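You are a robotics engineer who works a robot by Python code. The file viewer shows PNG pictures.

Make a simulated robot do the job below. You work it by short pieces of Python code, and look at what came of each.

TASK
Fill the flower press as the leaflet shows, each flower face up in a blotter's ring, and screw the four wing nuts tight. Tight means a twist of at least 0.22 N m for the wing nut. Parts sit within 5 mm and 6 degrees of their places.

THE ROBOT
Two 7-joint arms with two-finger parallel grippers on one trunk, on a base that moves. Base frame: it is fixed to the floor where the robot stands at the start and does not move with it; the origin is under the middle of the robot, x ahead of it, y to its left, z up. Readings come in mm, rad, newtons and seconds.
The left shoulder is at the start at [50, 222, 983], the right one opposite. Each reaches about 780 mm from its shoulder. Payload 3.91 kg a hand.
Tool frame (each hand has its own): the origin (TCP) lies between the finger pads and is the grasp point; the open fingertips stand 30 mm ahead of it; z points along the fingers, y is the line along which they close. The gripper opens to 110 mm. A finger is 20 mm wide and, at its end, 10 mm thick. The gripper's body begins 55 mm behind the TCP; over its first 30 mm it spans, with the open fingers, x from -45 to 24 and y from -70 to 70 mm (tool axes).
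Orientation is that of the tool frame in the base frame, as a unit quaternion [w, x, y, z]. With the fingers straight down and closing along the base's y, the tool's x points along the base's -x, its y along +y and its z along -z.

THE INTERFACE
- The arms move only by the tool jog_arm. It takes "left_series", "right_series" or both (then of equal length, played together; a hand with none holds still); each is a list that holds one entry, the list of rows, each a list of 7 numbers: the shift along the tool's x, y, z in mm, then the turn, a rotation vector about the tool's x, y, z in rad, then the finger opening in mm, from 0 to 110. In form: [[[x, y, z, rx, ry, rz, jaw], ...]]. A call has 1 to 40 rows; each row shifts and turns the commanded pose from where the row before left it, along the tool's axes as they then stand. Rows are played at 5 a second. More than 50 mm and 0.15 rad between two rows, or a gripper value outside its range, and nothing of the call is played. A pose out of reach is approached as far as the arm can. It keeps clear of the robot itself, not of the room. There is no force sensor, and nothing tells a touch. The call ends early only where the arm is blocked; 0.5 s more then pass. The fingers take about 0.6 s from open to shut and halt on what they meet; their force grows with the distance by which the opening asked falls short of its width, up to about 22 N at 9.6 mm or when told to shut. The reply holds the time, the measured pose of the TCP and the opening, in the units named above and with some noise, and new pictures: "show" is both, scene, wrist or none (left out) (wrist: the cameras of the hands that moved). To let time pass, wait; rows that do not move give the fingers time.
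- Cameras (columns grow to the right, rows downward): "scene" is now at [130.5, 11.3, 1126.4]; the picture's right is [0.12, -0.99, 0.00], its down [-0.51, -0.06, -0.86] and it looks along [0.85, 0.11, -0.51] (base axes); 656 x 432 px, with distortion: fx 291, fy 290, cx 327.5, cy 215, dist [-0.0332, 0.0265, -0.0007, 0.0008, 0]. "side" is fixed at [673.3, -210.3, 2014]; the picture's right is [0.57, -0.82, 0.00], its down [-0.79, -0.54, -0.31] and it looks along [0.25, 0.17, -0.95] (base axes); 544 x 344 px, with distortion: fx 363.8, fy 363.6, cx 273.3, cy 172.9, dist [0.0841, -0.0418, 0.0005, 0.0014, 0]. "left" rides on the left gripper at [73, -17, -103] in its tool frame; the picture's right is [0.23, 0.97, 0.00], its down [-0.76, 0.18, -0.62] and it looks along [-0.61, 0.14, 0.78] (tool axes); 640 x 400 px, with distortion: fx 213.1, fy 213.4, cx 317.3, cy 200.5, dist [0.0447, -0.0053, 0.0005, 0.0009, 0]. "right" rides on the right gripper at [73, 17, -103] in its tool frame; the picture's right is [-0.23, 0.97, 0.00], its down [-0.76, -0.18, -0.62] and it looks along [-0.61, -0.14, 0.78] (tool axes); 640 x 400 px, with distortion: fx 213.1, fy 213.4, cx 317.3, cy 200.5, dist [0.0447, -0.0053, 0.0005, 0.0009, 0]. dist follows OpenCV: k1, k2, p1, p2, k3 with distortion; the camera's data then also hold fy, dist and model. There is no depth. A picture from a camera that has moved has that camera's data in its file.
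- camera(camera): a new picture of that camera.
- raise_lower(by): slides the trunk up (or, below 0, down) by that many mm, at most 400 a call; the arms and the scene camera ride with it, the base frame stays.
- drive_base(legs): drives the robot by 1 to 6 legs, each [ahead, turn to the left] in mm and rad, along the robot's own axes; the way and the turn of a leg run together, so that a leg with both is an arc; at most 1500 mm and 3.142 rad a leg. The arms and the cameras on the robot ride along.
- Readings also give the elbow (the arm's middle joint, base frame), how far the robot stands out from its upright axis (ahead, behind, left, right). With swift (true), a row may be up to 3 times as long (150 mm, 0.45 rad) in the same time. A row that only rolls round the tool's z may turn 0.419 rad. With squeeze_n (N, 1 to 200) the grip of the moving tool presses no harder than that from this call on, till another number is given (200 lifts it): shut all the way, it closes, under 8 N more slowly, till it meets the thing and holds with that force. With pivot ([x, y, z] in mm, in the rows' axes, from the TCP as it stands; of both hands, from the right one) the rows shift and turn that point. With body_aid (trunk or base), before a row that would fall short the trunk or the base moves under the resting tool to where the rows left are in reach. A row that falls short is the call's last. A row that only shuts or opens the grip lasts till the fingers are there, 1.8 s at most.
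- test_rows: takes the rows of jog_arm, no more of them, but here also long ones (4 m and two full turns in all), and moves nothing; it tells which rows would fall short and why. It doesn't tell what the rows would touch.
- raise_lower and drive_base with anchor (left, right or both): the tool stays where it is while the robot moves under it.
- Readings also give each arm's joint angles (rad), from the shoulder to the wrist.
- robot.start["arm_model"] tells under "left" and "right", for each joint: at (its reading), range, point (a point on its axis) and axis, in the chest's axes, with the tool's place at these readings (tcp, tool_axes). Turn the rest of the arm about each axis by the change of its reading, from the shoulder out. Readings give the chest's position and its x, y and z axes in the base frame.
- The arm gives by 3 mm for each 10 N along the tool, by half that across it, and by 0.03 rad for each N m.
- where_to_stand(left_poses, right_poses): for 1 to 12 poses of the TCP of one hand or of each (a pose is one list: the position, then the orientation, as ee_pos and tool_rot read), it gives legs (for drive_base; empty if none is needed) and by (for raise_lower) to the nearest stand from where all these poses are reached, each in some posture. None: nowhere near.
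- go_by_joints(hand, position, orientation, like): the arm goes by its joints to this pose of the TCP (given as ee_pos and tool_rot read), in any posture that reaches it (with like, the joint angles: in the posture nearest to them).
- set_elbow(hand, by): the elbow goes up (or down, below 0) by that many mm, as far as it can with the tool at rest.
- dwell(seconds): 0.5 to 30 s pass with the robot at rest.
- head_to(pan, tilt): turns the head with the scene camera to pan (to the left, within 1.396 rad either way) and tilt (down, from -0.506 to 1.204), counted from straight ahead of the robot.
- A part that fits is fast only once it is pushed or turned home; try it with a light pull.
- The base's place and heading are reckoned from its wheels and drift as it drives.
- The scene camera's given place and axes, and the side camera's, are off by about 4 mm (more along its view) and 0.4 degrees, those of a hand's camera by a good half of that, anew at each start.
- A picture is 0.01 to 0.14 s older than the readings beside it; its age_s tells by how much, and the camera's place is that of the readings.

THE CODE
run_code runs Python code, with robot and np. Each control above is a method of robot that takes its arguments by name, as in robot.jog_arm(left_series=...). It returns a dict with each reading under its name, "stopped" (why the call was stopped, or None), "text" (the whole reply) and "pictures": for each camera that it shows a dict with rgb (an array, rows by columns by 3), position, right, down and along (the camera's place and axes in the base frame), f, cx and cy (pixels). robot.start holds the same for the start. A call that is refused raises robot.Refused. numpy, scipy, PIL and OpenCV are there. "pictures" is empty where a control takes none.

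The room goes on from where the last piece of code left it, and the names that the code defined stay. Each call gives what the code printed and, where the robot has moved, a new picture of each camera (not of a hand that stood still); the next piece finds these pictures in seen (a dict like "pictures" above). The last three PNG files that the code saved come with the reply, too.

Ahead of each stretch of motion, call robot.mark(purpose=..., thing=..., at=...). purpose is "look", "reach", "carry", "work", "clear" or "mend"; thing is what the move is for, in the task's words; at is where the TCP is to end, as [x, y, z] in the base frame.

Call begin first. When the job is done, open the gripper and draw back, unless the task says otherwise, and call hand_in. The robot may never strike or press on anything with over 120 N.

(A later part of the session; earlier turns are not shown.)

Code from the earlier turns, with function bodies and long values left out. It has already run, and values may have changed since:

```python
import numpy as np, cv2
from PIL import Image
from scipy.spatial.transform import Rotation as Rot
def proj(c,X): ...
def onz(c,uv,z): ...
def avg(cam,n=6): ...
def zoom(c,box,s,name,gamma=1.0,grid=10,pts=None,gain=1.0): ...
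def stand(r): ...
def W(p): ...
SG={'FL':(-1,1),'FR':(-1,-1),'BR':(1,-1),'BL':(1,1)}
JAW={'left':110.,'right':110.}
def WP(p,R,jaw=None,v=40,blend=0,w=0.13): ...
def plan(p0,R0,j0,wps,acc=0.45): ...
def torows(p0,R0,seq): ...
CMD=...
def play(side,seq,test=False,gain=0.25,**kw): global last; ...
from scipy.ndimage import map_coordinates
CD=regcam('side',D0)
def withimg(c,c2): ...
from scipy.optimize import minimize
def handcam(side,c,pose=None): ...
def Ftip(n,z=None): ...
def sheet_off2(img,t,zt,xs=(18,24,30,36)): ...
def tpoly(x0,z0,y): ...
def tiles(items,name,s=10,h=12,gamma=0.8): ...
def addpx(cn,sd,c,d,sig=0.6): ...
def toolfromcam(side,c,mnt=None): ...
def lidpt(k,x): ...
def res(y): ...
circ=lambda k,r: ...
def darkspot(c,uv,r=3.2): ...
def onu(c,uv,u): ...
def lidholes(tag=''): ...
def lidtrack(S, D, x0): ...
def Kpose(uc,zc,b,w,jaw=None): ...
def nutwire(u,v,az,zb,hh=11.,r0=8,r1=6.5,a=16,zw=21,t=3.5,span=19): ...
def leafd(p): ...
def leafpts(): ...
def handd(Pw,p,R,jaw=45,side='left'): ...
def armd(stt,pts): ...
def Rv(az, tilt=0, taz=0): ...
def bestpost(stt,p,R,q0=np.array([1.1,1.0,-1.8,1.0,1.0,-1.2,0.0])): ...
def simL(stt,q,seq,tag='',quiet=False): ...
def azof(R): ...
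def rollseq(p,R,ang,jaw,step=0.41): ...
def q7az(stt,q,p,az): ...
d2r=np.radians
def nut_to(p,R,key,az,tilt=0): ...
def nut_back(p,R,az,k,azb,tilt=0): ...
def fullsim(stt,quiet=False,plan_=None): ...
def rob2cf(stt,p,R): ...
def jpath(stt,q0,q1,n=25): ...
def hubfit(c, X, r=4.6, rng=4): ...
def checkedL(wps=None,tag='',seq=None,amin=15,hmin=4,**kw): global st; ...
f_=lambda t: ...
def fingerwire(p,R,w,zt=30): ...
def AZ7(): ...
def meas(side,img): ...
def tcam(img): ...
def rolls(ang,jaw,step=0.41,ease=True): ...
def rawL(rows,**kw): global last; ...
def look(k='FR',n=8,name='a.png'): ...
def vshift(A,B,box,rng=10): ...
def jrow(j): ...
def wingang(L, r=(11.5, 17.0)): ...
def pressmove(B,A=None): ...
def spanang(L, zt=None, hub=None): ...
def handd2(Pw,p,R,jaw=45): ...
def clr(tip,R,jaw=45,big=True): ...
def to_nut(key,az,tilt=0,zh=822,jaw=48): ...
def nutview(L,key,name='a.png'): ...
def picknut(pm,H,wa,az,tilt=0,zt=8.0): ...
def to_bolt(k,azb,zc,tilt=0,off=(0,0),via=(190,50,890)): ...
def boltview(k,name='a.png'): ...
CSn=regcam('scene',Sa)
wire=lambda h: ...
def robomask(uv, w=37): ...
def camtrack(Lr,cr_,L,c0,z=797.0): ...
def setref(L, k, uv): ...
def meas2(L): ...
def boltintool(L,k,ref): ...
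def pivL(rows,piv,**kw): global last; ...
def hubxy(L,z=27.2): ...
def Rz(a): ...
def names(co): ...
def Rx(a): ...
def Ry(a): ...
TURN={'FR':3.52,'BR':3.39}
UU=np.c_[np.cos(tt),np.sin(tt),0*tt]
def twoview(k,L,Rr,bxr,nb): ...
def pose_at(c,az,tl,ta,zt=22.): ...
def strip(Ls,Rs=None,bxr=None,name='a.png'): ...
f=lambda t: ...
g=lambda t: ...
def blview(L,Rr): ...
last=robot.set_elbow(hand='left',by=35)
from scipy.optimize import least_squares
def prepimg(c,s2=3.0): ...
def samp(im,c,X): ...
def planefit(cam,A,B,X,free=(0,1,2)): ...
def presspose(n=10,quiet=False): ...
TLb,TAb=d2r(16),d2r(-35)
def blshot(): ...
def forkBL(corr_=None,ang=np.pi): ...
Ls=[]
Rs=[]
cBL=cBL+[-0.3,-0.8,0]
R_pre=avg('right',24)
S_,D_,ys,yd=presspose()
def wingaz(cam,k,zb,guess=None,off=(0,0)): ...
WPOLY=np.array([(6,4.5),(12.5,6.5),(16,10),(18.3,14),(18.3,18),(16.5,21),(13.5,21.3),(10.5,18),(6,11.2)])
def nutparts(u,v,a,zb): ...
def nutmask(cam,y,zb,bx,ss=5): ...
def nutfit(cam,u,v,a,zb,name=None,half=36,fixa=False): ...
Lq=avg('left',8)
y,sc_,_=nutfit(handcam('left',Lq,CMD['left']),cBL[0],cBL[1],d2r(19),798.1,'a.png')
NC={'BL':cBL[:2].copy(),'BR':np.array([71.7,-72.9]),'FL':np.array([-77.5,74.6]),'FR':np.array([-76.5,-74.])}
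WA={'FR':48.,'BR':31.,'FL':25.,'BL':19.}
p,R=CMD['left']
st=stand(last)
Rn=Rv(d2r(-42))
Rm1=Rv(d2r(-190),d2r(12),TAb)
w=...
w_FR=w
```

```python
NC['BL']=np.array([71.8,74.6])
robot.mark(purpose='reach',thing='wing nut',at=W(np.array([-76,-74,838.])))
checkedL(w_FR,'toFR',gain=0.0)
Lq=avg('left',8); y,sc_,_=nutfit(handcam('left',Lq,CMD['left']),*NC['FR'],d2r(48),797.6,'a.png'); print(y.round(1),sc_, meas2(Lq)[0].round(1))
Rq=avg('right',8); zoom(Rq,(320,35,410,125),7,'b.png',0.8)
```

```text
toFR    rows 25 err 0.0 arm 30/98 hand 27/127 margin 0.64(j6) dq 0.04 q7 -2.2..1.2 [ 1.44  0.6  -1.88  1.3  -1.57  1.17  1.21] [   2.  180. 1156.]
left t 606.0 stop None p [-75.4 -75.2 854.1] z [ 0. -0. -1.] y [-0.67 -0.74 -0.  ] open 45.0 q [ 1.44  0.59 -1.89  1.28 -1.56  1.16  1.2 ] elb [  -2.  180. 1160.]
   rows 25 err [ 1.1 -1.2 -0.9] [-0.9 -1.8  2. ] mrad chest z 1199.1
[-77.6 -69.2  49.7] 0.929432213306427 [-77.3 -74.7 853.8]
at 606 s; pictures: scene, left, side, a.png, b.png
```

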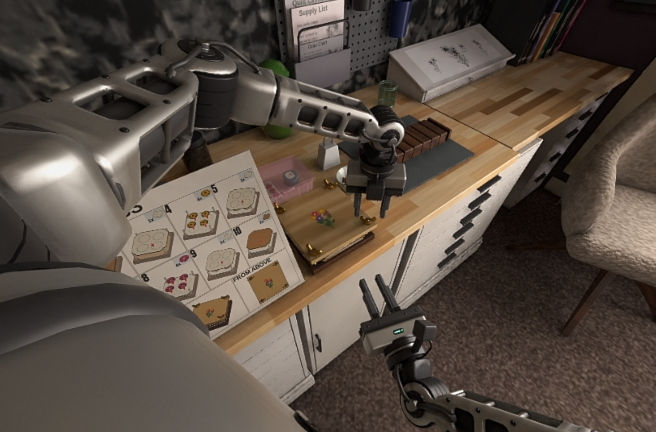

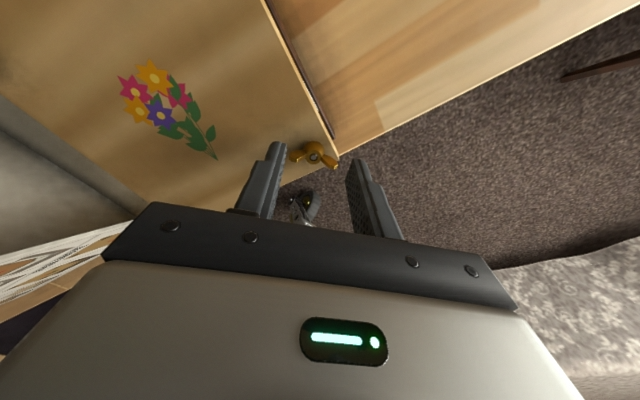

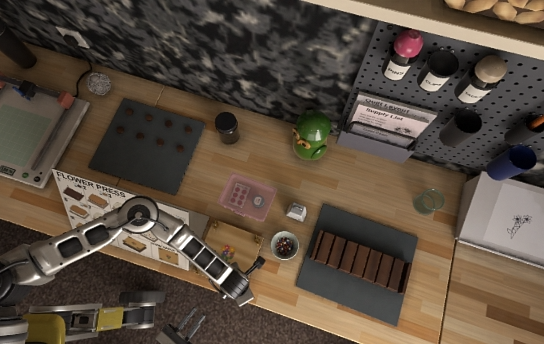

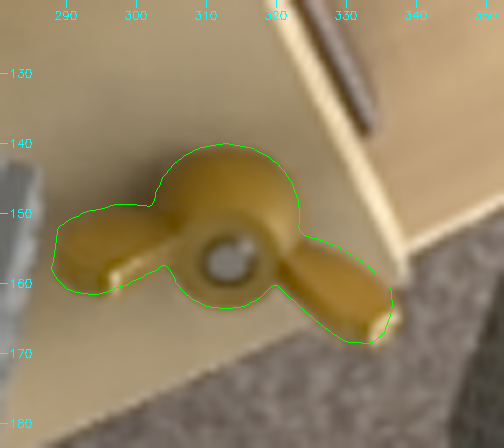

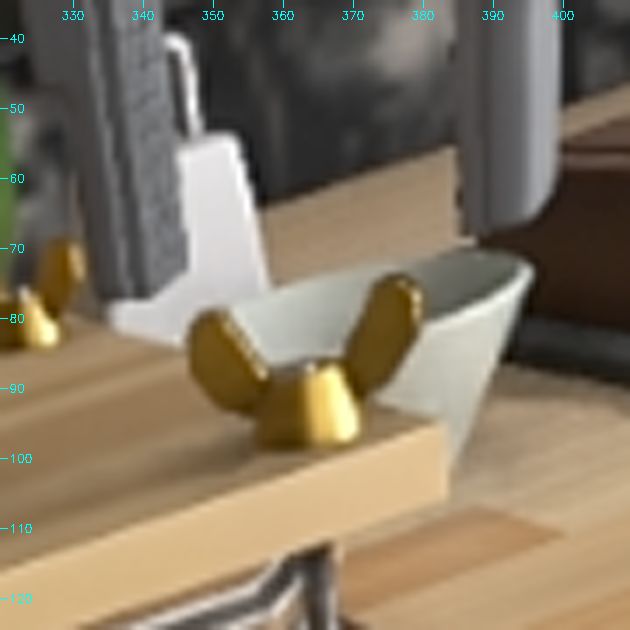

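```python
def handdelta(A,B,pose=None):
    pose=CMD['left'] if pose is None else pose; cam=handcam('left',A,pose)
    ga,gb=[np.clip(255*(np.clip(x['rgb'].astype(np.float32).mean(2),0,255)/255)**0.6,0,255).astype(np.uint8) for x in (A,B)]
    yy,xx=np.mgrid[:400,:640]; mk=robomask(np.c_[xx.ravel(),yy.ravel()].astype(float)).reshape(400,640).astype(np.uint8)*255; mk[115:260,215:425]=0; mk=cv2.erode(mk,np.ones((13,13),np.uint8))
    f=cv2.goodFeaturesToTrack(ga,500,0.004,6,mask=mk); f2,ok,_=cv2.calcOpticalFlowPyrLK(ga,gb,f,None,winSize=(15,15),maxLevel=2,criteria=(3,40,0.001)); f,f2=f[ok[:,0]==1,0].astype(float),f2[ok[:,0]==1,0].astype(float)
    X=[];U2=[]
    for a,b in zip(f,f2):
        P=onz(cam,a[None],797.)
        if (P-cam['position'])@cam['along']<0: continue
        if max(abs(P[0]),abs(P[1]))<108: continue
        P=onz(cam,a[None],742.)
        if P[0]<-135: P=onz(cam,a[None],0.)
        if np.linalg.norm(P-cam['position'])<3000: X.append(P); U2.append(b-a)
    X=np.array(X); U2=np.array(U2); u0=proj(cam,X)
    def res(y):
        c=handcam('left',A,(pose[0]+pose[1]@y[:3],pose[1]@Rot.from_rotvec(y[3:]*1e-3).as_matrix())); return np.r_[((proj(c,X)-u0)-U2).ravel()/0.08,y[:3]/3,y[3:]/10]
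    s=least_squares(res,np.full(6,0.01),loss='cauchy',diff_step=None); return s.x,len(X),np.median(np.abs(s.fun))*0.08
def lidstate(Rq,ref=None):
    ref=R_pre if ref is None else ref
    return {nm:vshift(ref,Rq,bx,4).tolist() for nm,bx in dict(lidFL=(224,143,246,160),lidFR=(374,92,390,110),motif=(270,97,308,114),baseFL=(242,172,262,194),baseFR=(368,122,388,146)).items()}
def stroke(k,rows,jopen=45,zb=797.4,opened=None,show='a.png'):
    rawL(rows); A=avg('left',6); RA=avg('right',6); op=last['left_opening']; pose=CMD['left']
    rawL(jrow(jopen) if opened is None else opened); B=avg('left',6); RB=avg('right',6); d,n,r=handdelta(A,B,pose)
    y,sc_,pic=nutfit(handcam('left',B,CMD['left']),*NC[k],d2r(WA[k]),zb,show)
    print(k,'spring-back mm',d[:3].round(2),'mrad',d[3:].round(1),'(pts',n,round(r,2),') opening',op,'| nut',y.round(1),round(sc_,2),'hand az',np.degrees(azof(CMD['left'][1])).round(1)); print('   ',lidstate(RA)); print('   ',lidstate(RB)); return A,B,RA,RB,y
NC['FR']=np.array([-77.1,-69.7]); WA['FR']=49.7
p,R=CMD['left']; Rn=Rv(d2r(49.7-90))
checkedL([WP([*NC['FR'],849],Rn,46,v=8,blend=3),WP([*NC['FR'],836.3],Rn,46,v=8)],'down',gain=0.0)
Lq=avg('left',6); y,sc_,_=nutfit(handcam('left',Lq,CMD['left']),*NC['FR'],d2r(49.7),799,'b.png'); print(y.round(1),sc_)
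d=CMD['left'][1].T@np.r_[y[:2]-NC['FR'],0]; print(d.round(1)); assert np.abs(d).max()<2.2
robot.mark(purpose='work',thing='wing nut',at=W(CMD['left'][0]))
o=stroke('FR',jrow(34)+rolls(np.pi,34),zb=798.5)
```

```text
down    rows 3 err 0.0 arm 94/94 hand 119/119 margin 0.66(j3) dq 0.02 q7 1.2..1.2 [ 1.41  0.59 -1.91  1.27 -1.58  1.12  1.24] [  -1.  180. 1151.]
left t 607.1 stop None p [-75.8 -70.3 836.5] z [-0. -0. -1.] y [-0.65 -0.76  0.  ] open 45.0 q [ 1.41  0.58 -1.9   1.27 -1.58  1.13  1.23] elb [   5.  178. 1151.]
   rows 3 err [ 1.3 -0.6  0.2] [-0.9  2.7 -3. ] mrad chest z 1199.1
[-77.2 -70.3  49.2] 0.9407081604003906
[0.3 0.5 0. ]
t 609.9 p [-75.7 -70.  836.4] err [ 1.4 -0.3  0.1] rot err mrad [ 2. -0.  3.] az 140 open 33.9 q [ 1.4   0.59 -1.89  1.28 -1.59  1.13 -1.9 ]
t 610.4 p [-75.7 -70.  836.5] err [ 1.4 -0.3  0.2] rot err mrad [ 2. -0.  3.] az 140 open 45.0 q [ 1.4   0.59 -1.89  1.28 -1.59  1.13 -1.9 ]
FR spring-back mm [ 0.02  0.02 -0.09] mrad [ 0.  -0.1 -0. ] (pts 437 0.01 ) opening 33.9 | nut [-79.  -70.9 117.1] 0.85 hand az 139.7
    {'lidFL': [-1.0, 0.15], 'lidFR': [-0.05, 0.5], 'motif': [-0.25, -0.0], 'baseFL': [-0.82, 0.02], 'baseFR': [-0.6, 0.23]}
    {'lidFL': [-0.94, 0.15], 'lidFR': [0.0, 0.48], 'motif': [-0.16, -0.05], 'baseFL': [-0.84, 0.13], 'baseFR': [-0.42, 0.3]}
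at 610 s; pictures: scene, left, side, b.png, a.png
```

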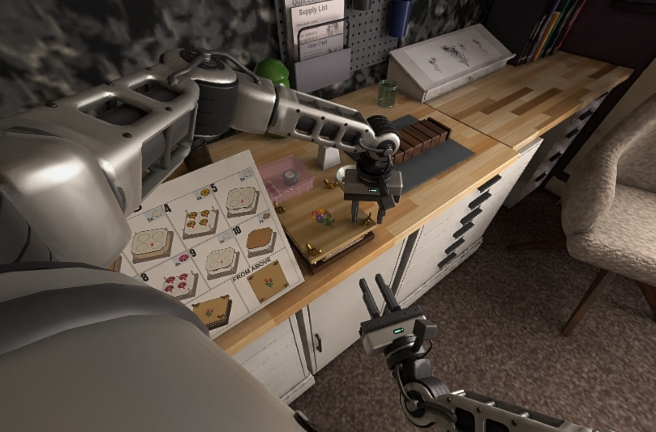

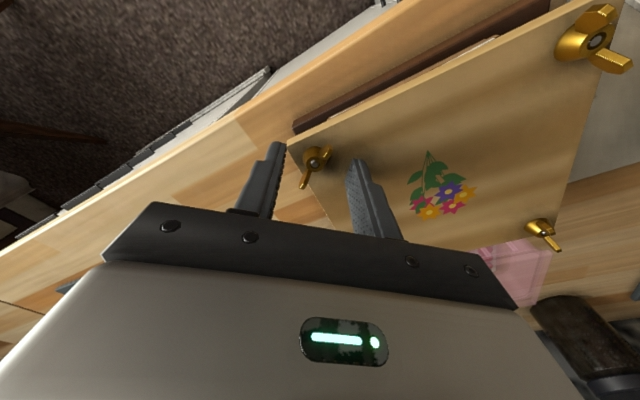

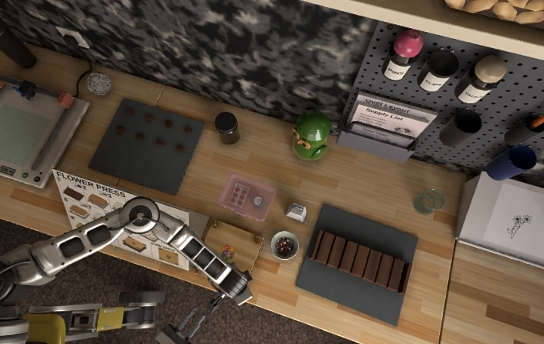

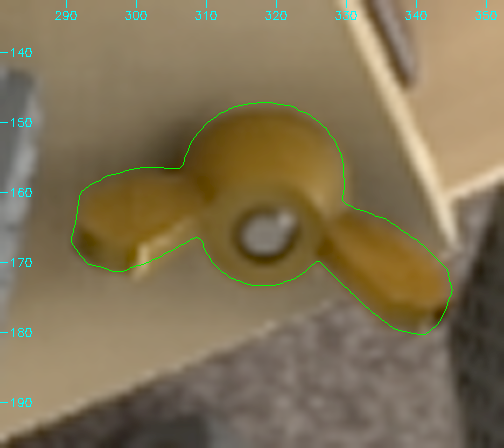

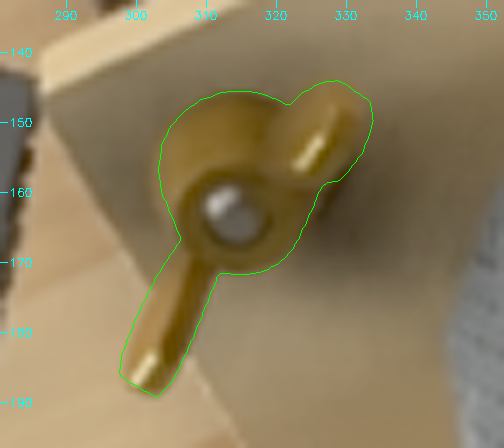

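```python
TURN['FR']+=112.6/360; WA['FR']=117.1; NC['FR']=np.array([-78.0,-70.5])
p,R=CMD['left']; rows=rolls(-d2r(207.1+2-139.7),45); rawL(rows)
p,R=CMD['left']; d=R.T@np.r_[NC['FR']-p[:2],0]; rawL([[d[0],d[1],0,0,0,d2r(2),45.]]+jrow(0))
P0=avg('left',6); Q0=avg('right',6); pose0=CMD['left']; print(lidstate(Q0))
y,sc_,_=nutfit(handcam('left',P0,CMD['left']),*NC['FR'],d2r(117),798.5,'b.png'); print(y.round(1),sc_)
rawL([[0,0,0,0,0,0.04,0.],[0,0,0,0,0,0.04,0.]])
P1=avg('left',6); Q1=avg('right',6); print(handdelta(P0,P1,pose0)); print(lidstate(Q1))
y,sc_,_=nutfit(handcam('left',P1,CMD['left']),*NC['FR'],d2r(113),798.5,'a.png'); print(y.round(1),sc_)
```

```text
t 611.6 p [-74.4 -70.2 836.2] err [ 2.7 -0.5 -0.1] rot err mrad [-1. -3. -1.] az -151 open 45.0 q [ 1.41  0.59 -1.9   1.28 -1.58  1.14 -0.69]
t 612.5 p [-77.2 -70.8 835.3] err [ 0.8 -0.3 -1. ] rot err mrad [-1. -3. -1.] az -153 open 36.0 q [ 1.41  0.58 -1.9   1.28 -1.58  1.14 -0.72]
{'lidFL': [-0.61, 0.11], 'lidFR': [-0.09, 0.46], 'motif': [-0.04, -0.11], 'baseFL': [-0.63, 0.05], 'baseFR': [-0.2, 0.28]}
[-78.4 -71.  117. ] 0.8265811800956726
t 613.2 p [-77.2 -70.8 835.3] err [ 0.8 -0.3 -1. ] rot err mrad [-3. -5. -5.] az -157 open 36.0 q [ 1.41  0.59 -1.9   1.28 -1.58  1.14 -0.8 ]
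(array([-0.31, -0.4 ,  0.47, -0.41,  0.18, 74.99]), 460, np.float64(0.15915271083161997))
{'lidFL': [-0.7, 0.14], 'lidFR': [-0.07, 0.46], 'motif': [-0.03, -0.1], 'baseFL': [-0.69, 0.01], 'baseFR': [-0.24, 0.31]}
[-78.4 -71.  112.2] 0.834377646446228
at 613 s; pictures: scene, left, side, b.png, a.png
```

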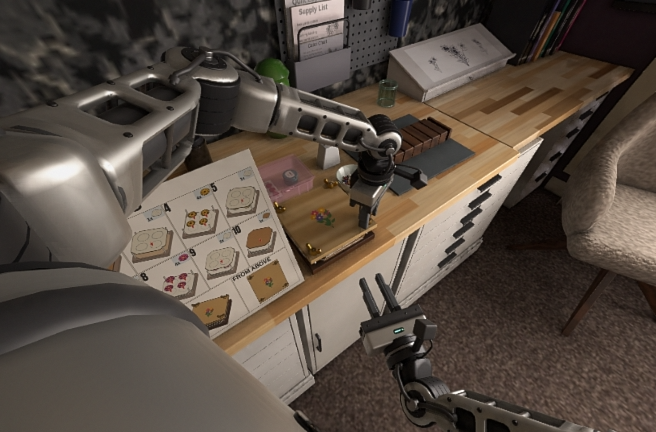

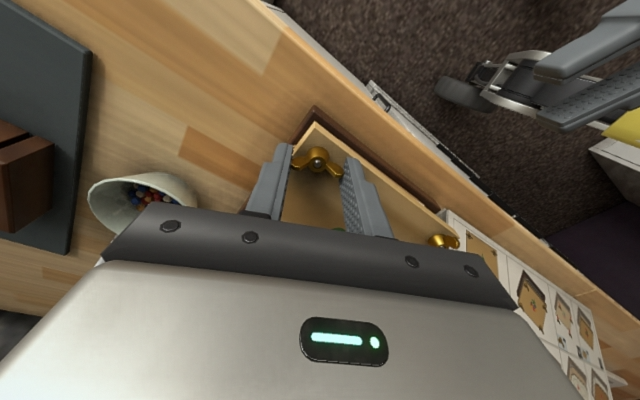

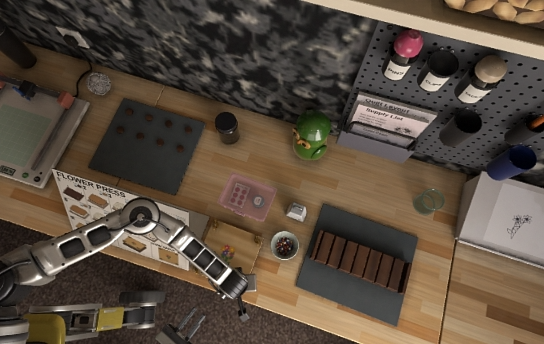

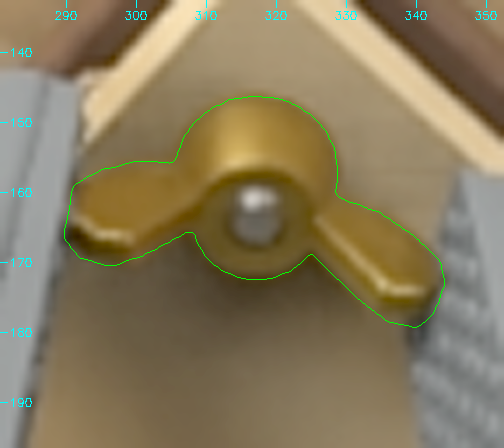

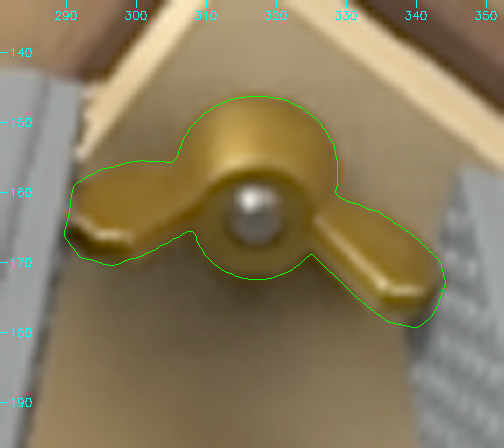

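```python
def creep(k,n,step,J,P_prev,Q_ref,lag=0.,lagmax=12):
    out=[]
    for i in range(n):
        pose=CMD['left']; rawL([[0,0,0,0,0,step/2,float(J)]]*2); P=avg('left',4); Q=avg('right',4)
        d,n_,r_=handdelta2(P_prev,P,pose,step); lag+=step*1000-d[5]; ls=lidstate(Q,Q_ref); sh=vshift(P_prev,P,(326,160,346,182),3)
        print('   step',i,'turned',d.round(1),'sum lag',round(lag,1),'wing slip px',sh,'press',ls['lidFL'],ls['baseFL'],ls['baseFR'],ls['motif']); P_prev=P; out.append((P,Q))
        if max(np.abs(ls['motif']).max(),np.abs(ls['baseFR']).max())>1.0 or lag>lagmax or last['stopped']: break
    return out,lag
def handdelta2(A,B,pose,step):
    # as handdelta, for a commanded roll 'step' between the pictures
    cam=handcam('left',A,pose); pose2=(pose[0],pose[1]@Rz(step)); cam2=handcam('left',B,pose2)
    ga,gb=[np.clip(255*(np.clip(x['rgb'].astype(np.float32).mean(2),0,255)/255)**0.6,0,255).astype(np.uint8) for x in (A,B)]
    yy,xx=np.mgrid[:400,:640]; mk=robomask(np.c_[xx.ravel(),yy.ravel()].astype(float)).reshape(400,640).astype(np.uint8)*255; mk[115:260,215:425]=0; mk=cv2.erode(mk,np.ones((13,13),np.uint8))
    f=cv2.goodFeaturesToTrack(ga,600,0.004,6,mask=mk)[:,0].astype(float); X=[];F=[]
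    for a in f:
        P=onz(cam,a[None],797.)
        if (P-cam['position'])@cam['along']<0 or max(abs(P[0]),abs(P[1]))<108: continue
        P=onz(cam,a[None],742.)
        if P[0]<-135: P=onz(cam,a[None],0.)
        q=proj(cam2,[P])[0]
        if np.linalg.norm(P-cam['position'])<3000 and 8<q[0]<632 and 8<q[1]<392 and mk[int(q[1]),int(q[0])]: X.append(P); F.append(a)
    X=np.array(X); F=np.array(F); g=proj(cam2,X)
    f2,ok,_=cv2.calcOpticalFlowPyrLK(ga,gb,F[:,None].astype(np.float32),g[:,None].astype(np.float32),winSize=(11,11),maxLevel=1,criteria=(3,40,0.001),flags=cv2.OPTFLOW_USE_INITIAL_FLOW); ok=ok[:,0]==1; X=X[ok]; f2=f2[ok,0].astype(float)
    def res(y):
        c=handcam('left',A,(pose2[0]+pose2[1]@y[:3],pose2[1]@Rot.from_rotvec(y[3:]*1e-3).as_matrix())); return np.r_[(proj(c,X)-f2).ravel()/0.25,y[:3]/2,y[3:]/10]
    s=least_squares(res,np.full(6,0.01),loss='cauchy',diff_step=None); y=s.x.copy(); y[5]+=step*1000; return y,len(X),np.median(np.abs(s.fun))*0.25
print(handdelta2(P0,P1,pose0,0.08))
out,lag=creep('FR',5,0.16,0,P1,Q0,5.0,11)
```

```text
(array([-0.4 , -0.5 ,  0.46, -0.51,  0.35, 74.99]), 493, np.float64(0.11548771635314381))
t 614.0 p [-77.1 -70.9 835.3] err [ 0.9 -0.4 -1. ] rot err mrad [-1. -2. -1.] az -167 open 36.0 q [ 1.41  0.59 -1.89  1.28 -1.59  1.14 -0.96]
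   step 0 turned [ -1.3  -0.9   1.3  -1.2   1.2 163.4] sum lag 1.6 wing slip px [-0.05 -0.12] press [-0.1, 0.06] [-0.01, -0.13] [-0.07, 0.05] [-0.02, 0.1]
t 614.8 p [-77.2 -71.  835.3] err [ 0.8 -0.5 -1. ] rot err mrad [ 0. -2. -6.] az -175 open 36.0 q [ 1.42  0.58 -1.91  1.27 -1.57  1.13 -1.12]
   step 1 turned [ -0.5  -0.    0.1   0.3   0.4 160.2] sum lag 1.3 wing slip px [-0.05 -0.  ] press [0.06, 0.05] [0.07, -0.06] [0.06, -0.04] [0.07, 0.03]
t 615.4 p [-77.2 -71.1 835.2] err [ 0.8 -0.6 -1.1] rot err mrad [ 0. -2. -9.] az 176 open 36.0 q [ 1.41  0.58 -1.91  1.27 -1.58  1.13 -1.28]
   step 2 turned [  0.1   0.8  -0.4   1.   -0.9 153.2] sum lag 8.1 wing slip px [0.14 0.03] press [0.17, 0.0] [0.13, 0.12] [0.2, -0.08] [0.06, 0.0]
t 616.2 p [-77.2 -71.3 835.2] err [ 0.8 -0.8 -1.1] rot err mrad [-2.  0. -9.] az 166 open 36.0 q [ 1.41  0.58 -1.91  1.27 -1.58  1.13 -1.44]
   step 3 turned [ -0.4  -0.8   0.4  -1.1   0.3 160.1] sum lag 8.0 wing slip px [ 0.19 -0.  ] press [-0.01, 0.1] [-0.03, -0.05] [-0.04, 0.01] [-0.0, 0.08]
t 616.9 p [-75.8 -71.1 835.8] err [ 2.2 -0.6 -0.5] rot err mrad [-0. -2. -5.] az 157 open 36.0 q [ 1.41  0.58 -1.9   1.27 -1.58  1.13 -1.6 ]
   step 4 turned [ -0.9  -1.6  -0.   -1.8   0.8 162.7] sum lag 5.3 wing slip px [ 0.48 -0.15] press [-0.1, 0.12] [-0.03, -0.14] [-0.09, 0.01] [0.0, 0.11]
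at 617 s; pictures: scene, left, side
```

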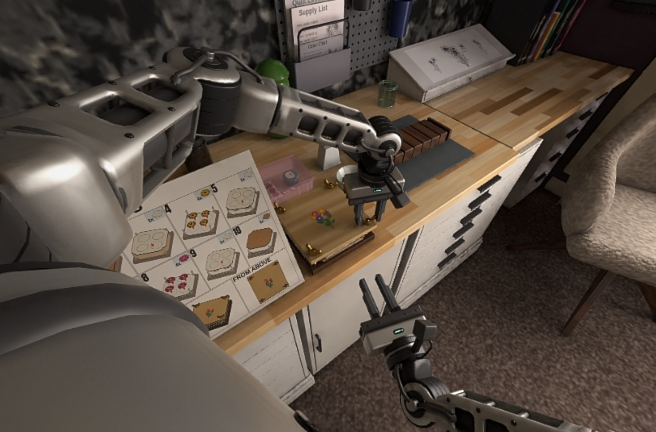

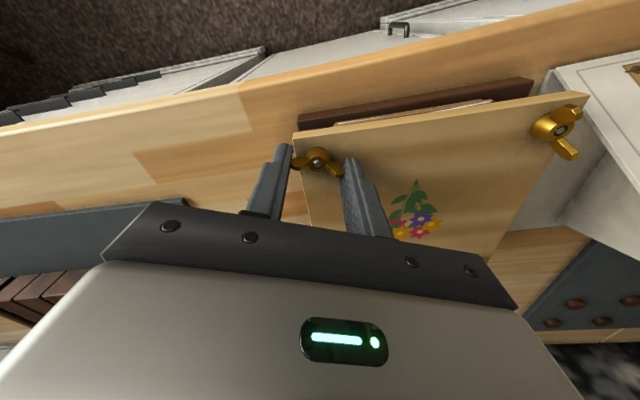

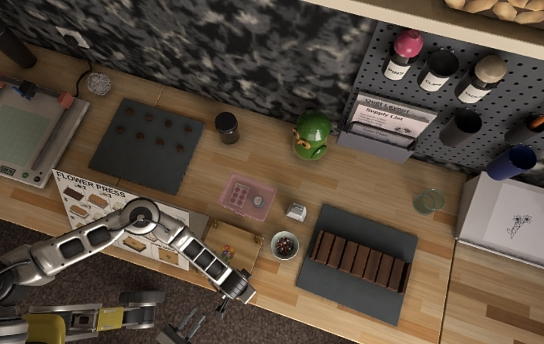

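```python
A=avg('left',8); RA=avg('right',8); pose=CMD['left']
rawL(jrow(42)); B=avg('left',8); RB=avg('right',8); d,n,r=handdelta(A,B,pose); print(d.round(2),n,r)
y,sc_,pic=nutfit(handcam('left',B,CMD['left']),*NC['FR'],d2r(67),798.3,'a.png'); print(y.round(1),np.degrees(azof(CMD['left'][1]))); print(lidstate(RA,Q0)); print(lidstate(RB,Q0)); print(lidstate(RB))
Image.fromarray(np.concatenate([zoom(x,(215,60,400,200),4,'b.png',0.8) for x in (R_pre,RB)],1)).save('b.png')
```

```text
t 617.5 p [-75.7 -71.  835.7] err [ 2.3 -0.5 -0.6] rot err mrad [-2.  0. -1.] az 157 open 42.1 q [ 1.41  0.58 -1.9   1.27 -1.58  1.13 -1.61]
[ 0.04  0.    0.06 -0.42 -0.06  5.18] 372 0.04301829131526347
[-78.9 -70.5  68.7] 156.67971402848755
{'lidFL': [0.0, 0.07], 'lidFR': [0.02, 0.15], 'motif': [-0.01, 0.06], 'baseFL': [-0.08, 0.0], 'baseFR': [-0.05, -0.05]}
{'lidFL': [0.05, 0.05], 'lidFR': [0.08, 0.17], 'motif': [0.0, 0.06], 'baseFL': [-0.06, -0.05], 'baseFR': [-0.05, -0.03]}
{'lidFL': [-0.63, 0.2], 'lidFR': [0.0, 0.52], 'motif': [-0.07, -0.07], 'baseFL': [-0.71, 0.07], 'baseFR': [-0.3, 0.25]}
at 618 s; pictures: scene, left, side, a.png, b.png
```

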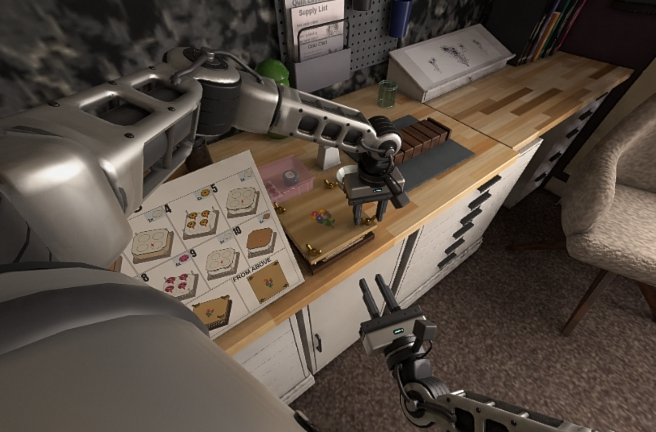

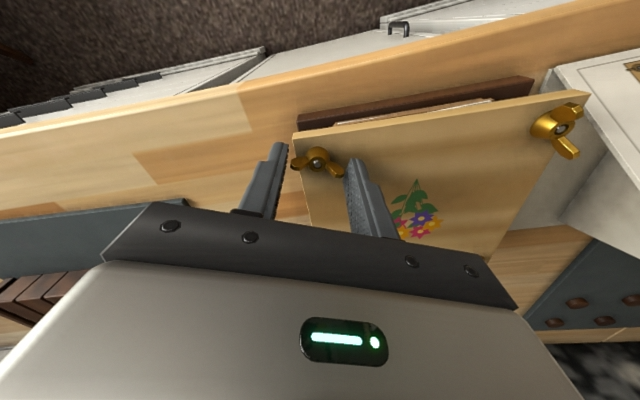

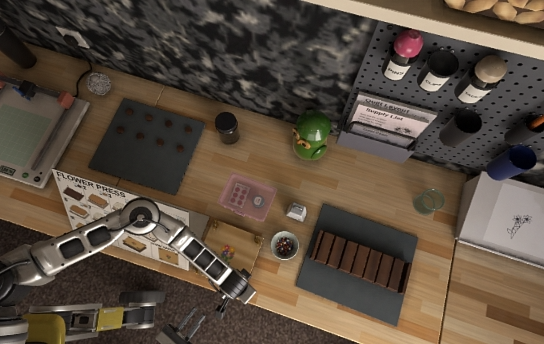

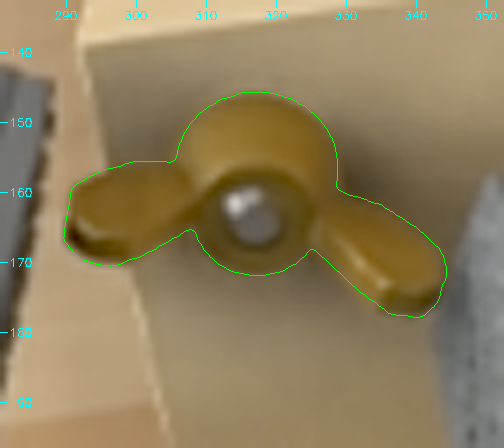

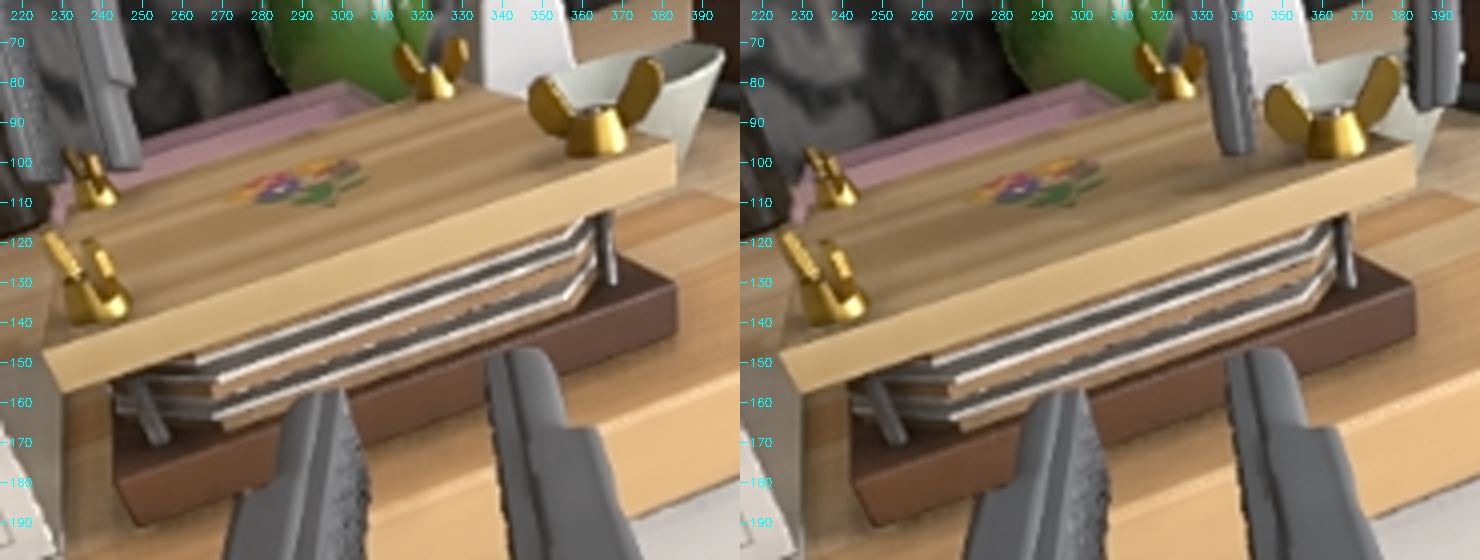

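```python
TURN['FR']+=(117.1-68.7)/360; WA['FR']=68.7; NC['FR']=np.array([-78.4,-70.6])
def fingap(L):
    # finger faces in the hand camera: sub-pixel shift of each finger against a reference picture
    return L
rawL(rolls(d2r(-64),42)+jrow(20)); F0=avg('left',6); Q0=avg('right',6)
rawL(rolls(d2r(22),20,ease=False)); F1=avg('left',8); Q1=avg('right',6); print(lidstate(Q1,Q0))
print('fingers px',vshift(F0,F1,(268,175,298,212),4),vshift(F0,F1,(335,185,380,232),4))
y,sc_,pic=nutfit(handcam('left',F1,CMD['left']),*NC['FR'],d2r(55),798.3,'a.png'); print(y.round(1),np.degrees(azof(CMD['left'][1])))
Image.fromarray(np.concatenate([zoom(x,(260,130,390,240),5,'b.png',0.6) for x in (F0,F1)],1)).save('b.png')
```

```text
t 619.2 p [-77.5 -69.6 835.4] err [ 0.5  0.9 -0.9] rot err mrad [-2. -1.  0.] az -139 open 20.1 q [ 1.43  0.58 -1.92  1.28 -1.56  1.13 -0.48]
t 619.9 p [-78.  -70.  836.4] err [-0.   0.5  0.1] rot err mrad [-2. -1. -1.] az -161 open 21.6 q [ 1.42  0.58 -1.92  1.28 -1.57  1.13 -0.87]
{'lidFL': [0.18, -0.01], 'lidFR': [0.22, 0.01], 'motif': [0.13, 0.01], 'baseFL': [0.2, -0.1], 'baseFR': [0.22, 0.01]}
fingers px [ 0.2  -8.84] [ 0.41 -0.1 ]
[-77.6 -70.8  56.5] -161.32028597151245
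at 620 s; pictures: scene, left, side, a.png, b.png
```

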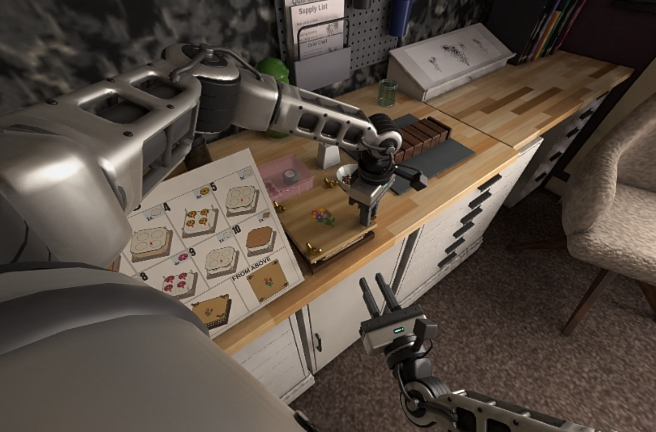

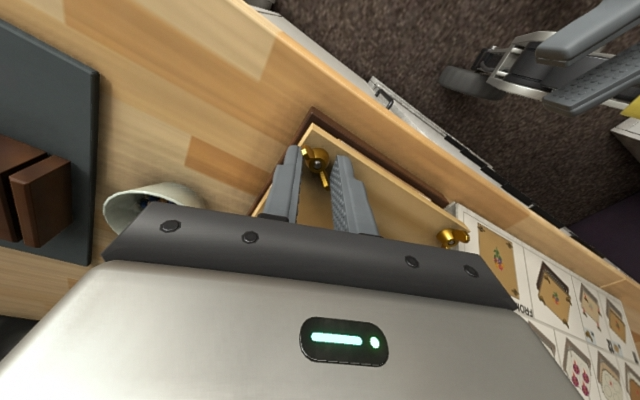

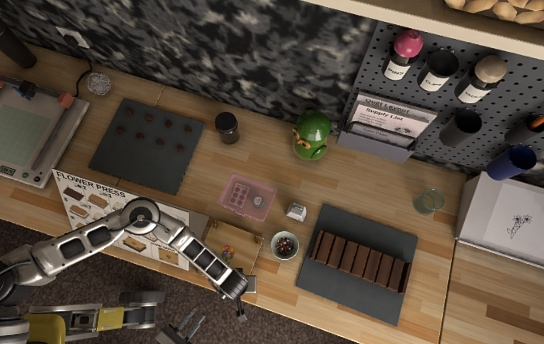

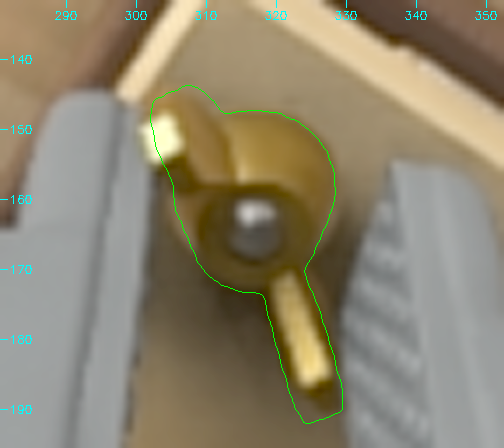

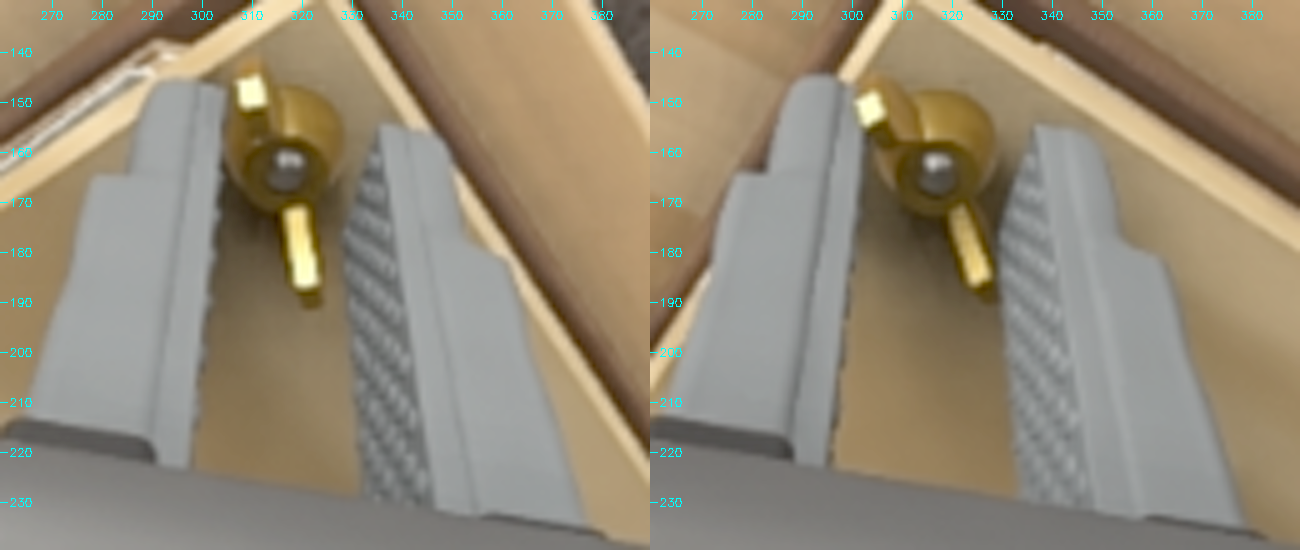

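```python
def forksteps(k,n,step,J,Q_ref,dmax=3.0):
    for i in range(n):
        rawL([[0,0,0,0,0,step/2,float(J)]]*2); Q=avg('right',4); ls=lidstate(Q,Q_ref); print('   spread',round(last['left_opening']-J,1),'press',ls['lidFL'],ls['baseFL'],ls['baseFR'],ls['motif'])
        if max(np.abs(ls['motif']).max(),np.abs(ls['baseFR']).max())>1.2 or last['left_opening']-J>dmax or last['stopped']: break
forksteps('FR',5,0.2,20,Q0)
F2=avg('left',8); y,sc_,pic=nutfit(handcam('left',F2,CMD['left']),*NC['FR'],azof(CMD['left'][1])+d2r(40),798.0,'a.png'); print(y.round(1),np.degrees(azof(CMD['left'][1])))
```

```text
t 620.6 p [-78.  -69.9 836.3] err [-0.   0.6  0. ] rot err mrad [-3.  4. -8.] az -172 open 22.0 q [ 1.42  0.58 -1.91  1.28 -1.57  1.13 -1.06]
   spread 2.0 press [0.28, -0.0] [0.13, -0.02] [0.2, 0.01] [0.16, 0.04]
t 621.3 p [-78.  -69.9 836.3] err [-0.   0.6  0. ] rot err mrad [-2.  2. -8.] az 176 open 22.0 q [ 1.42  0.58 -1.91  1.28 -1.57  1.14 -1.26]
   spread 2.0 press [0.14, -0.0] [0.05, -0.07] [0.16, 0.01] [0.11, 0.03]
t 622.0 p [-77.9 -69.8 836.3] err [0.1 0.7 0. ] rot err mrad [ -4.   4. -14.] az 165 open 22.5 q [ 1.42  0.58 -1.9   1.28 -1.57  1.14 -1.46]
   spread 2.5 press [-0.17, 0.16] [0.03, -0.18] [-0.1, 0.06] [0.03, 0.13]
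t 622.8 p [-77.9 -69.6 836.2] err [ 0.1  0.9 -0.1] rot err mrad [ -2.   2. -15.] az 154 open 22.8 q [ 1.42  0.59 -1.9   1.28 -1.58  1.14 -1.66]
   spread 2.8 press [0.0, 0.06] [-0.06, 0.04] [-0.09, 0.0] [-0.01, 0.05]
t 623.7 p [-77.6 -69.3 834.5] err [ 0.4  1.2 -1.8] rot err mrad [ -1.   4. -17.] az 142 open 23.1 q [ 1.41  0.59 -1.9   1.28 -1.58  1.14 -1.86]
   spread 3.1 press [-0.19, 0.12] [-0.37, -0.02] [-0.31, 0.28] [0.03, 0.22]
[-78.2 -70.7 184.6] 141.38393451540523
at 624 s; pictures: scene, left, side, a.png
```

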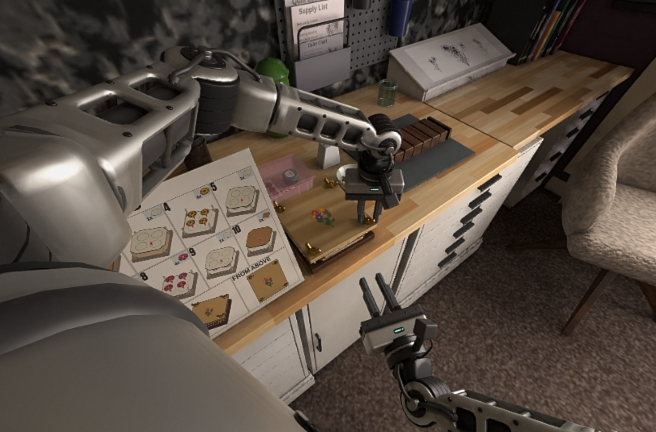

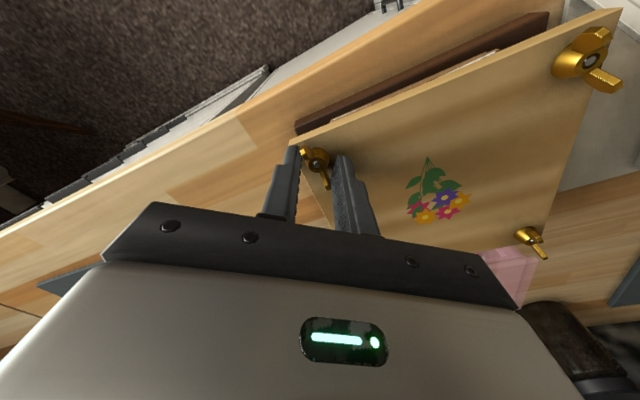

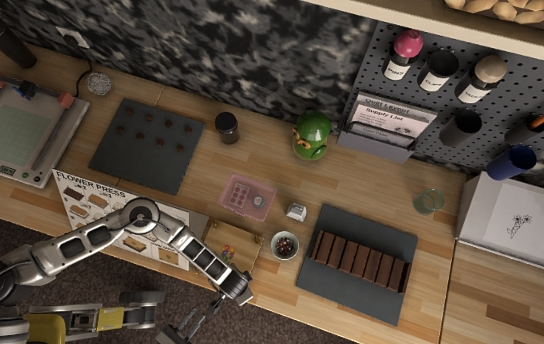

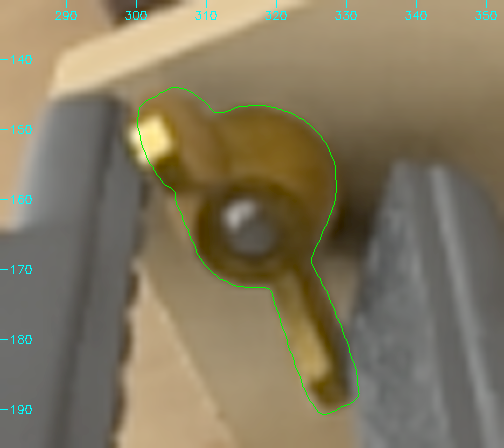

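```python
A=avg('left',8); RA=avg('right',8); pose=CMD['left']
rawL(jrow(32)); B=avg('left',8); RB=avg('right',8); d,n,r=handdelta(A,B,pose); print(d.round(2),n,r)
y,sc_,pic=nutfit(handcam('left',B,CMD['left']),*NC['FR'],d2r(4.6),798.1,'a.png'); print(y.round(1),np.degrees(azof(CMD['left'][1]))); print(lidstate(RA,Q0)); print(lidstate(RB,Q0)); print(lidstate(RB))
Image.fromarray(np.concatenate([zoom(x,(215,60,400,200),4,'b.png',0.8) for x in (R_pre,RB)],1)).save('b.png')
S_,D_,ys,yd=presspose()
```

```text
t 624.2 p [-75.4 -70.6 836.8] err [ 2.6 -0.1  0.5] rot err mrad [-2.  2.  2.] az 141 open 32.1 q [ 1.41  0.59 -1.89  1.27 -1.58  1.14 -1.88]
[-0.5  -0.34 -0.47 -2.   -0.91 16.23] 424 0.03368398684413876
[-79.5 -70.2   6. ] 141.38393451540523
{'lidFL': [-0.21, 0.13], 'lidFR': [-0.14, 0.49], 'motif': [0.03, 0.23], 'baseFL': [-0.36, -0.04], 'baseFR': [-0.32, 0.29]}
{'lidFL': [-0.36, 0.1], 'lidFR': [0.13, 0.37], 'motif': [-0.0, 0.17], 'baseFL': [-0.26, -0.1], 'baseFR': [-0.26, 0.25]}
{'lidFL': [-1.15, 0.34], 'lidFR': [-0.3, 1.11], 'motif': [-0.14, 0.03], 'baseFL': [-1.02, 0.13], 'baseFR': [-0.78, 0.52]}
press shift (u,v,deg): scene [-0.7  1.2] -1.63  side [-0.3 -0.6] -1.96
at 624 s; pictures: scene, left, side, a.png, b.png
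```

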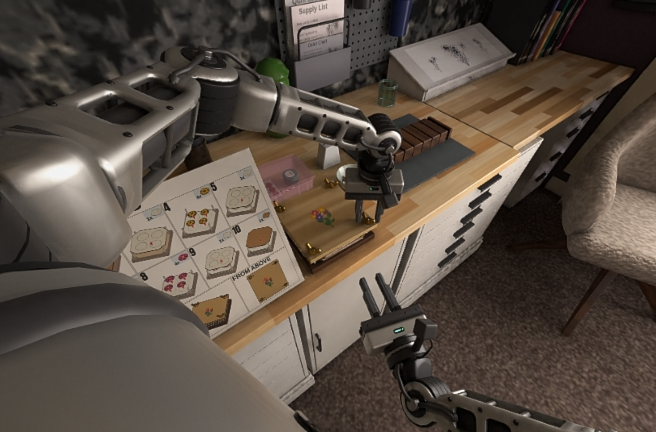

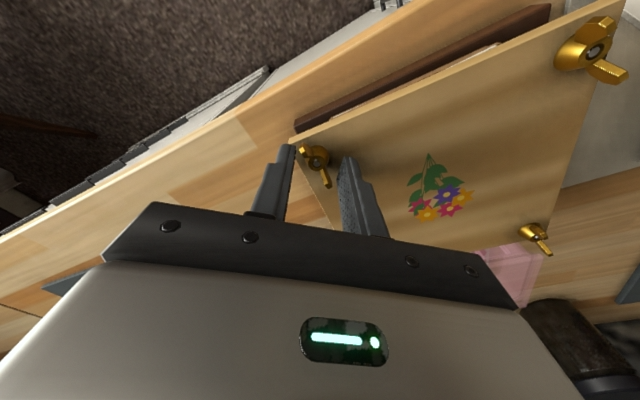

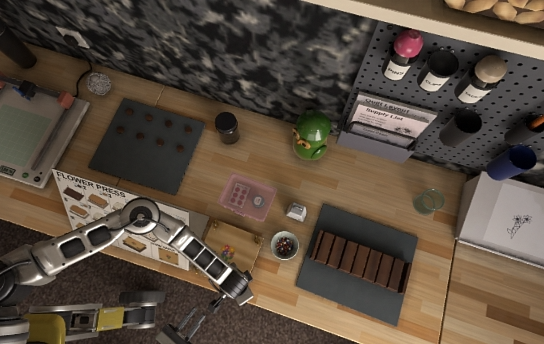

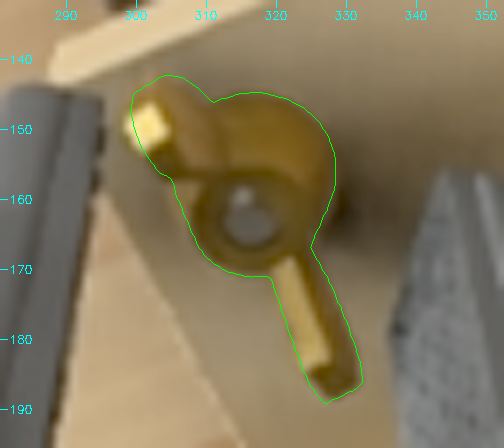

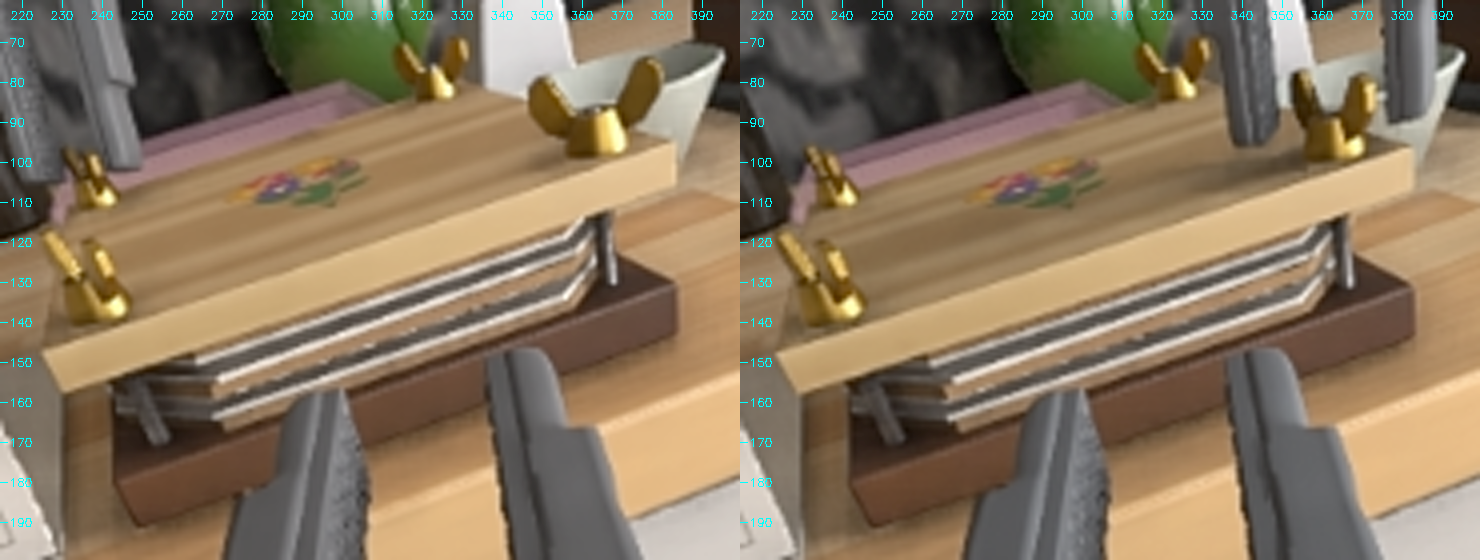

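```python
TURN['FR']+=(68.7-6)/360; WA['FR']=6.; NC['FR']=np.array([-78.4,-70.3])
def hop(k,az_to,tl_to=0.,ta=0.,via=None,jaw=30,zt=857,a_from=None,tl_from=0.,ta_from=0.,test=False,zend=852):
    # lift off a nut, cross over the lid while rolling, end just above nut k
    global st
    p,R=CMD['left']; a0=a_from; g=lambda t,tl,ta_:Rv(a0+(az_to-a0)*t,tl,ta_)
    Rn=g(1,tl_to,ta); c=np.r_[NC[k],812.]; pe=c-Rn[:,2]*(zend-812); p1=p-R[:,2]*(zt-p[2])
    mid=[(p1+pe)/2+[0,0,4]] if via is None else [np.array(v,float) for v in via]; w=[WP(p1,R,jaw,v=14,blend=6)]
    n=len(mid)+2
    for i,m in enumerate(mid):
        t=(i+1)/(len(mid)+1); lean=tl_from*(1-t)*np.array([np.cos(ta_from),np.sin(ta_from)])+tl_to*t*np.array([np.cos(ta),np.sin(ta)])
        w.append(WP(m,g(t,np.hypot(*lean),np.arctan2(lean[1],lean[0])),jaw,blend=30,w=0.3))
    w+=[WP(pe-Rn[:,2]*6,Rn,jaw,blend=4,w=0.3),WP(pe,Rn,jaw,v=8)]
    seq=plan(p,R,JAW['left'],w,acc=0.8); st=stand(last); r=simL(st,last['left_joint angles'],seq,'to '+k); rows=np.array(torows(p,R,seq)); print('max step',np.linalg.norm(rows[:,:3],axis=1).max().round(1),np.linalg.norm(rows[:,3:6],axis=1).max().round(2))
    if test: return r
    assert r['err']<1 and r['arm']>=12 and r['hand']>=6 and r['q7'][1]<2.85 and r['q7'][0]>-2.85
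    return play('left',seq,gain=0.0,swift=True)
NC['BR']=np.array([71.7,-72.3]); WA['BR']=30.
robot.mark(purpose='reach',thing='wing nut',at=W(np.array([72,-72,837.])))
hop('BR',d2r(5),a_from=d2r(141.4-360))
Lq=avg('left',8); y,sc_,_=nutfit(handcam('left',Lq,CMD['left']),*NC['BR'],d2r(30),798.,'a.png'); print(y.round(1),sc_)
```

```text
to BR   rows 18 err 0.0 arm 67/67 hand 109/117 margin 0.67(j3) dq 0.05 q7 -1.9..1.5 [ 1.41  0.63 -1.88  0.82 -1.38  1.18  1.49] [   8.  189. 1147.]
max step 11.5 0.29
left t 628.4 stop None p [ 71.6 -73.6 851.5] z [ 0.  0. -1.] y [ 0.09 -1.    0.  ] open 30.1 q [ 1.42  0.62 -1.92  0.81 -1.35  1.18  1.48] elb [   7.  189. 1147.]
   rows 18 err [-0.1 -1.3 -0.5] [0.  0.  2.2] mrad chest z 1193.7
[ 69.5 -72.8  33.4] 0.735729455947876
at 628 s; pictures: scene, left, side, a.png
```

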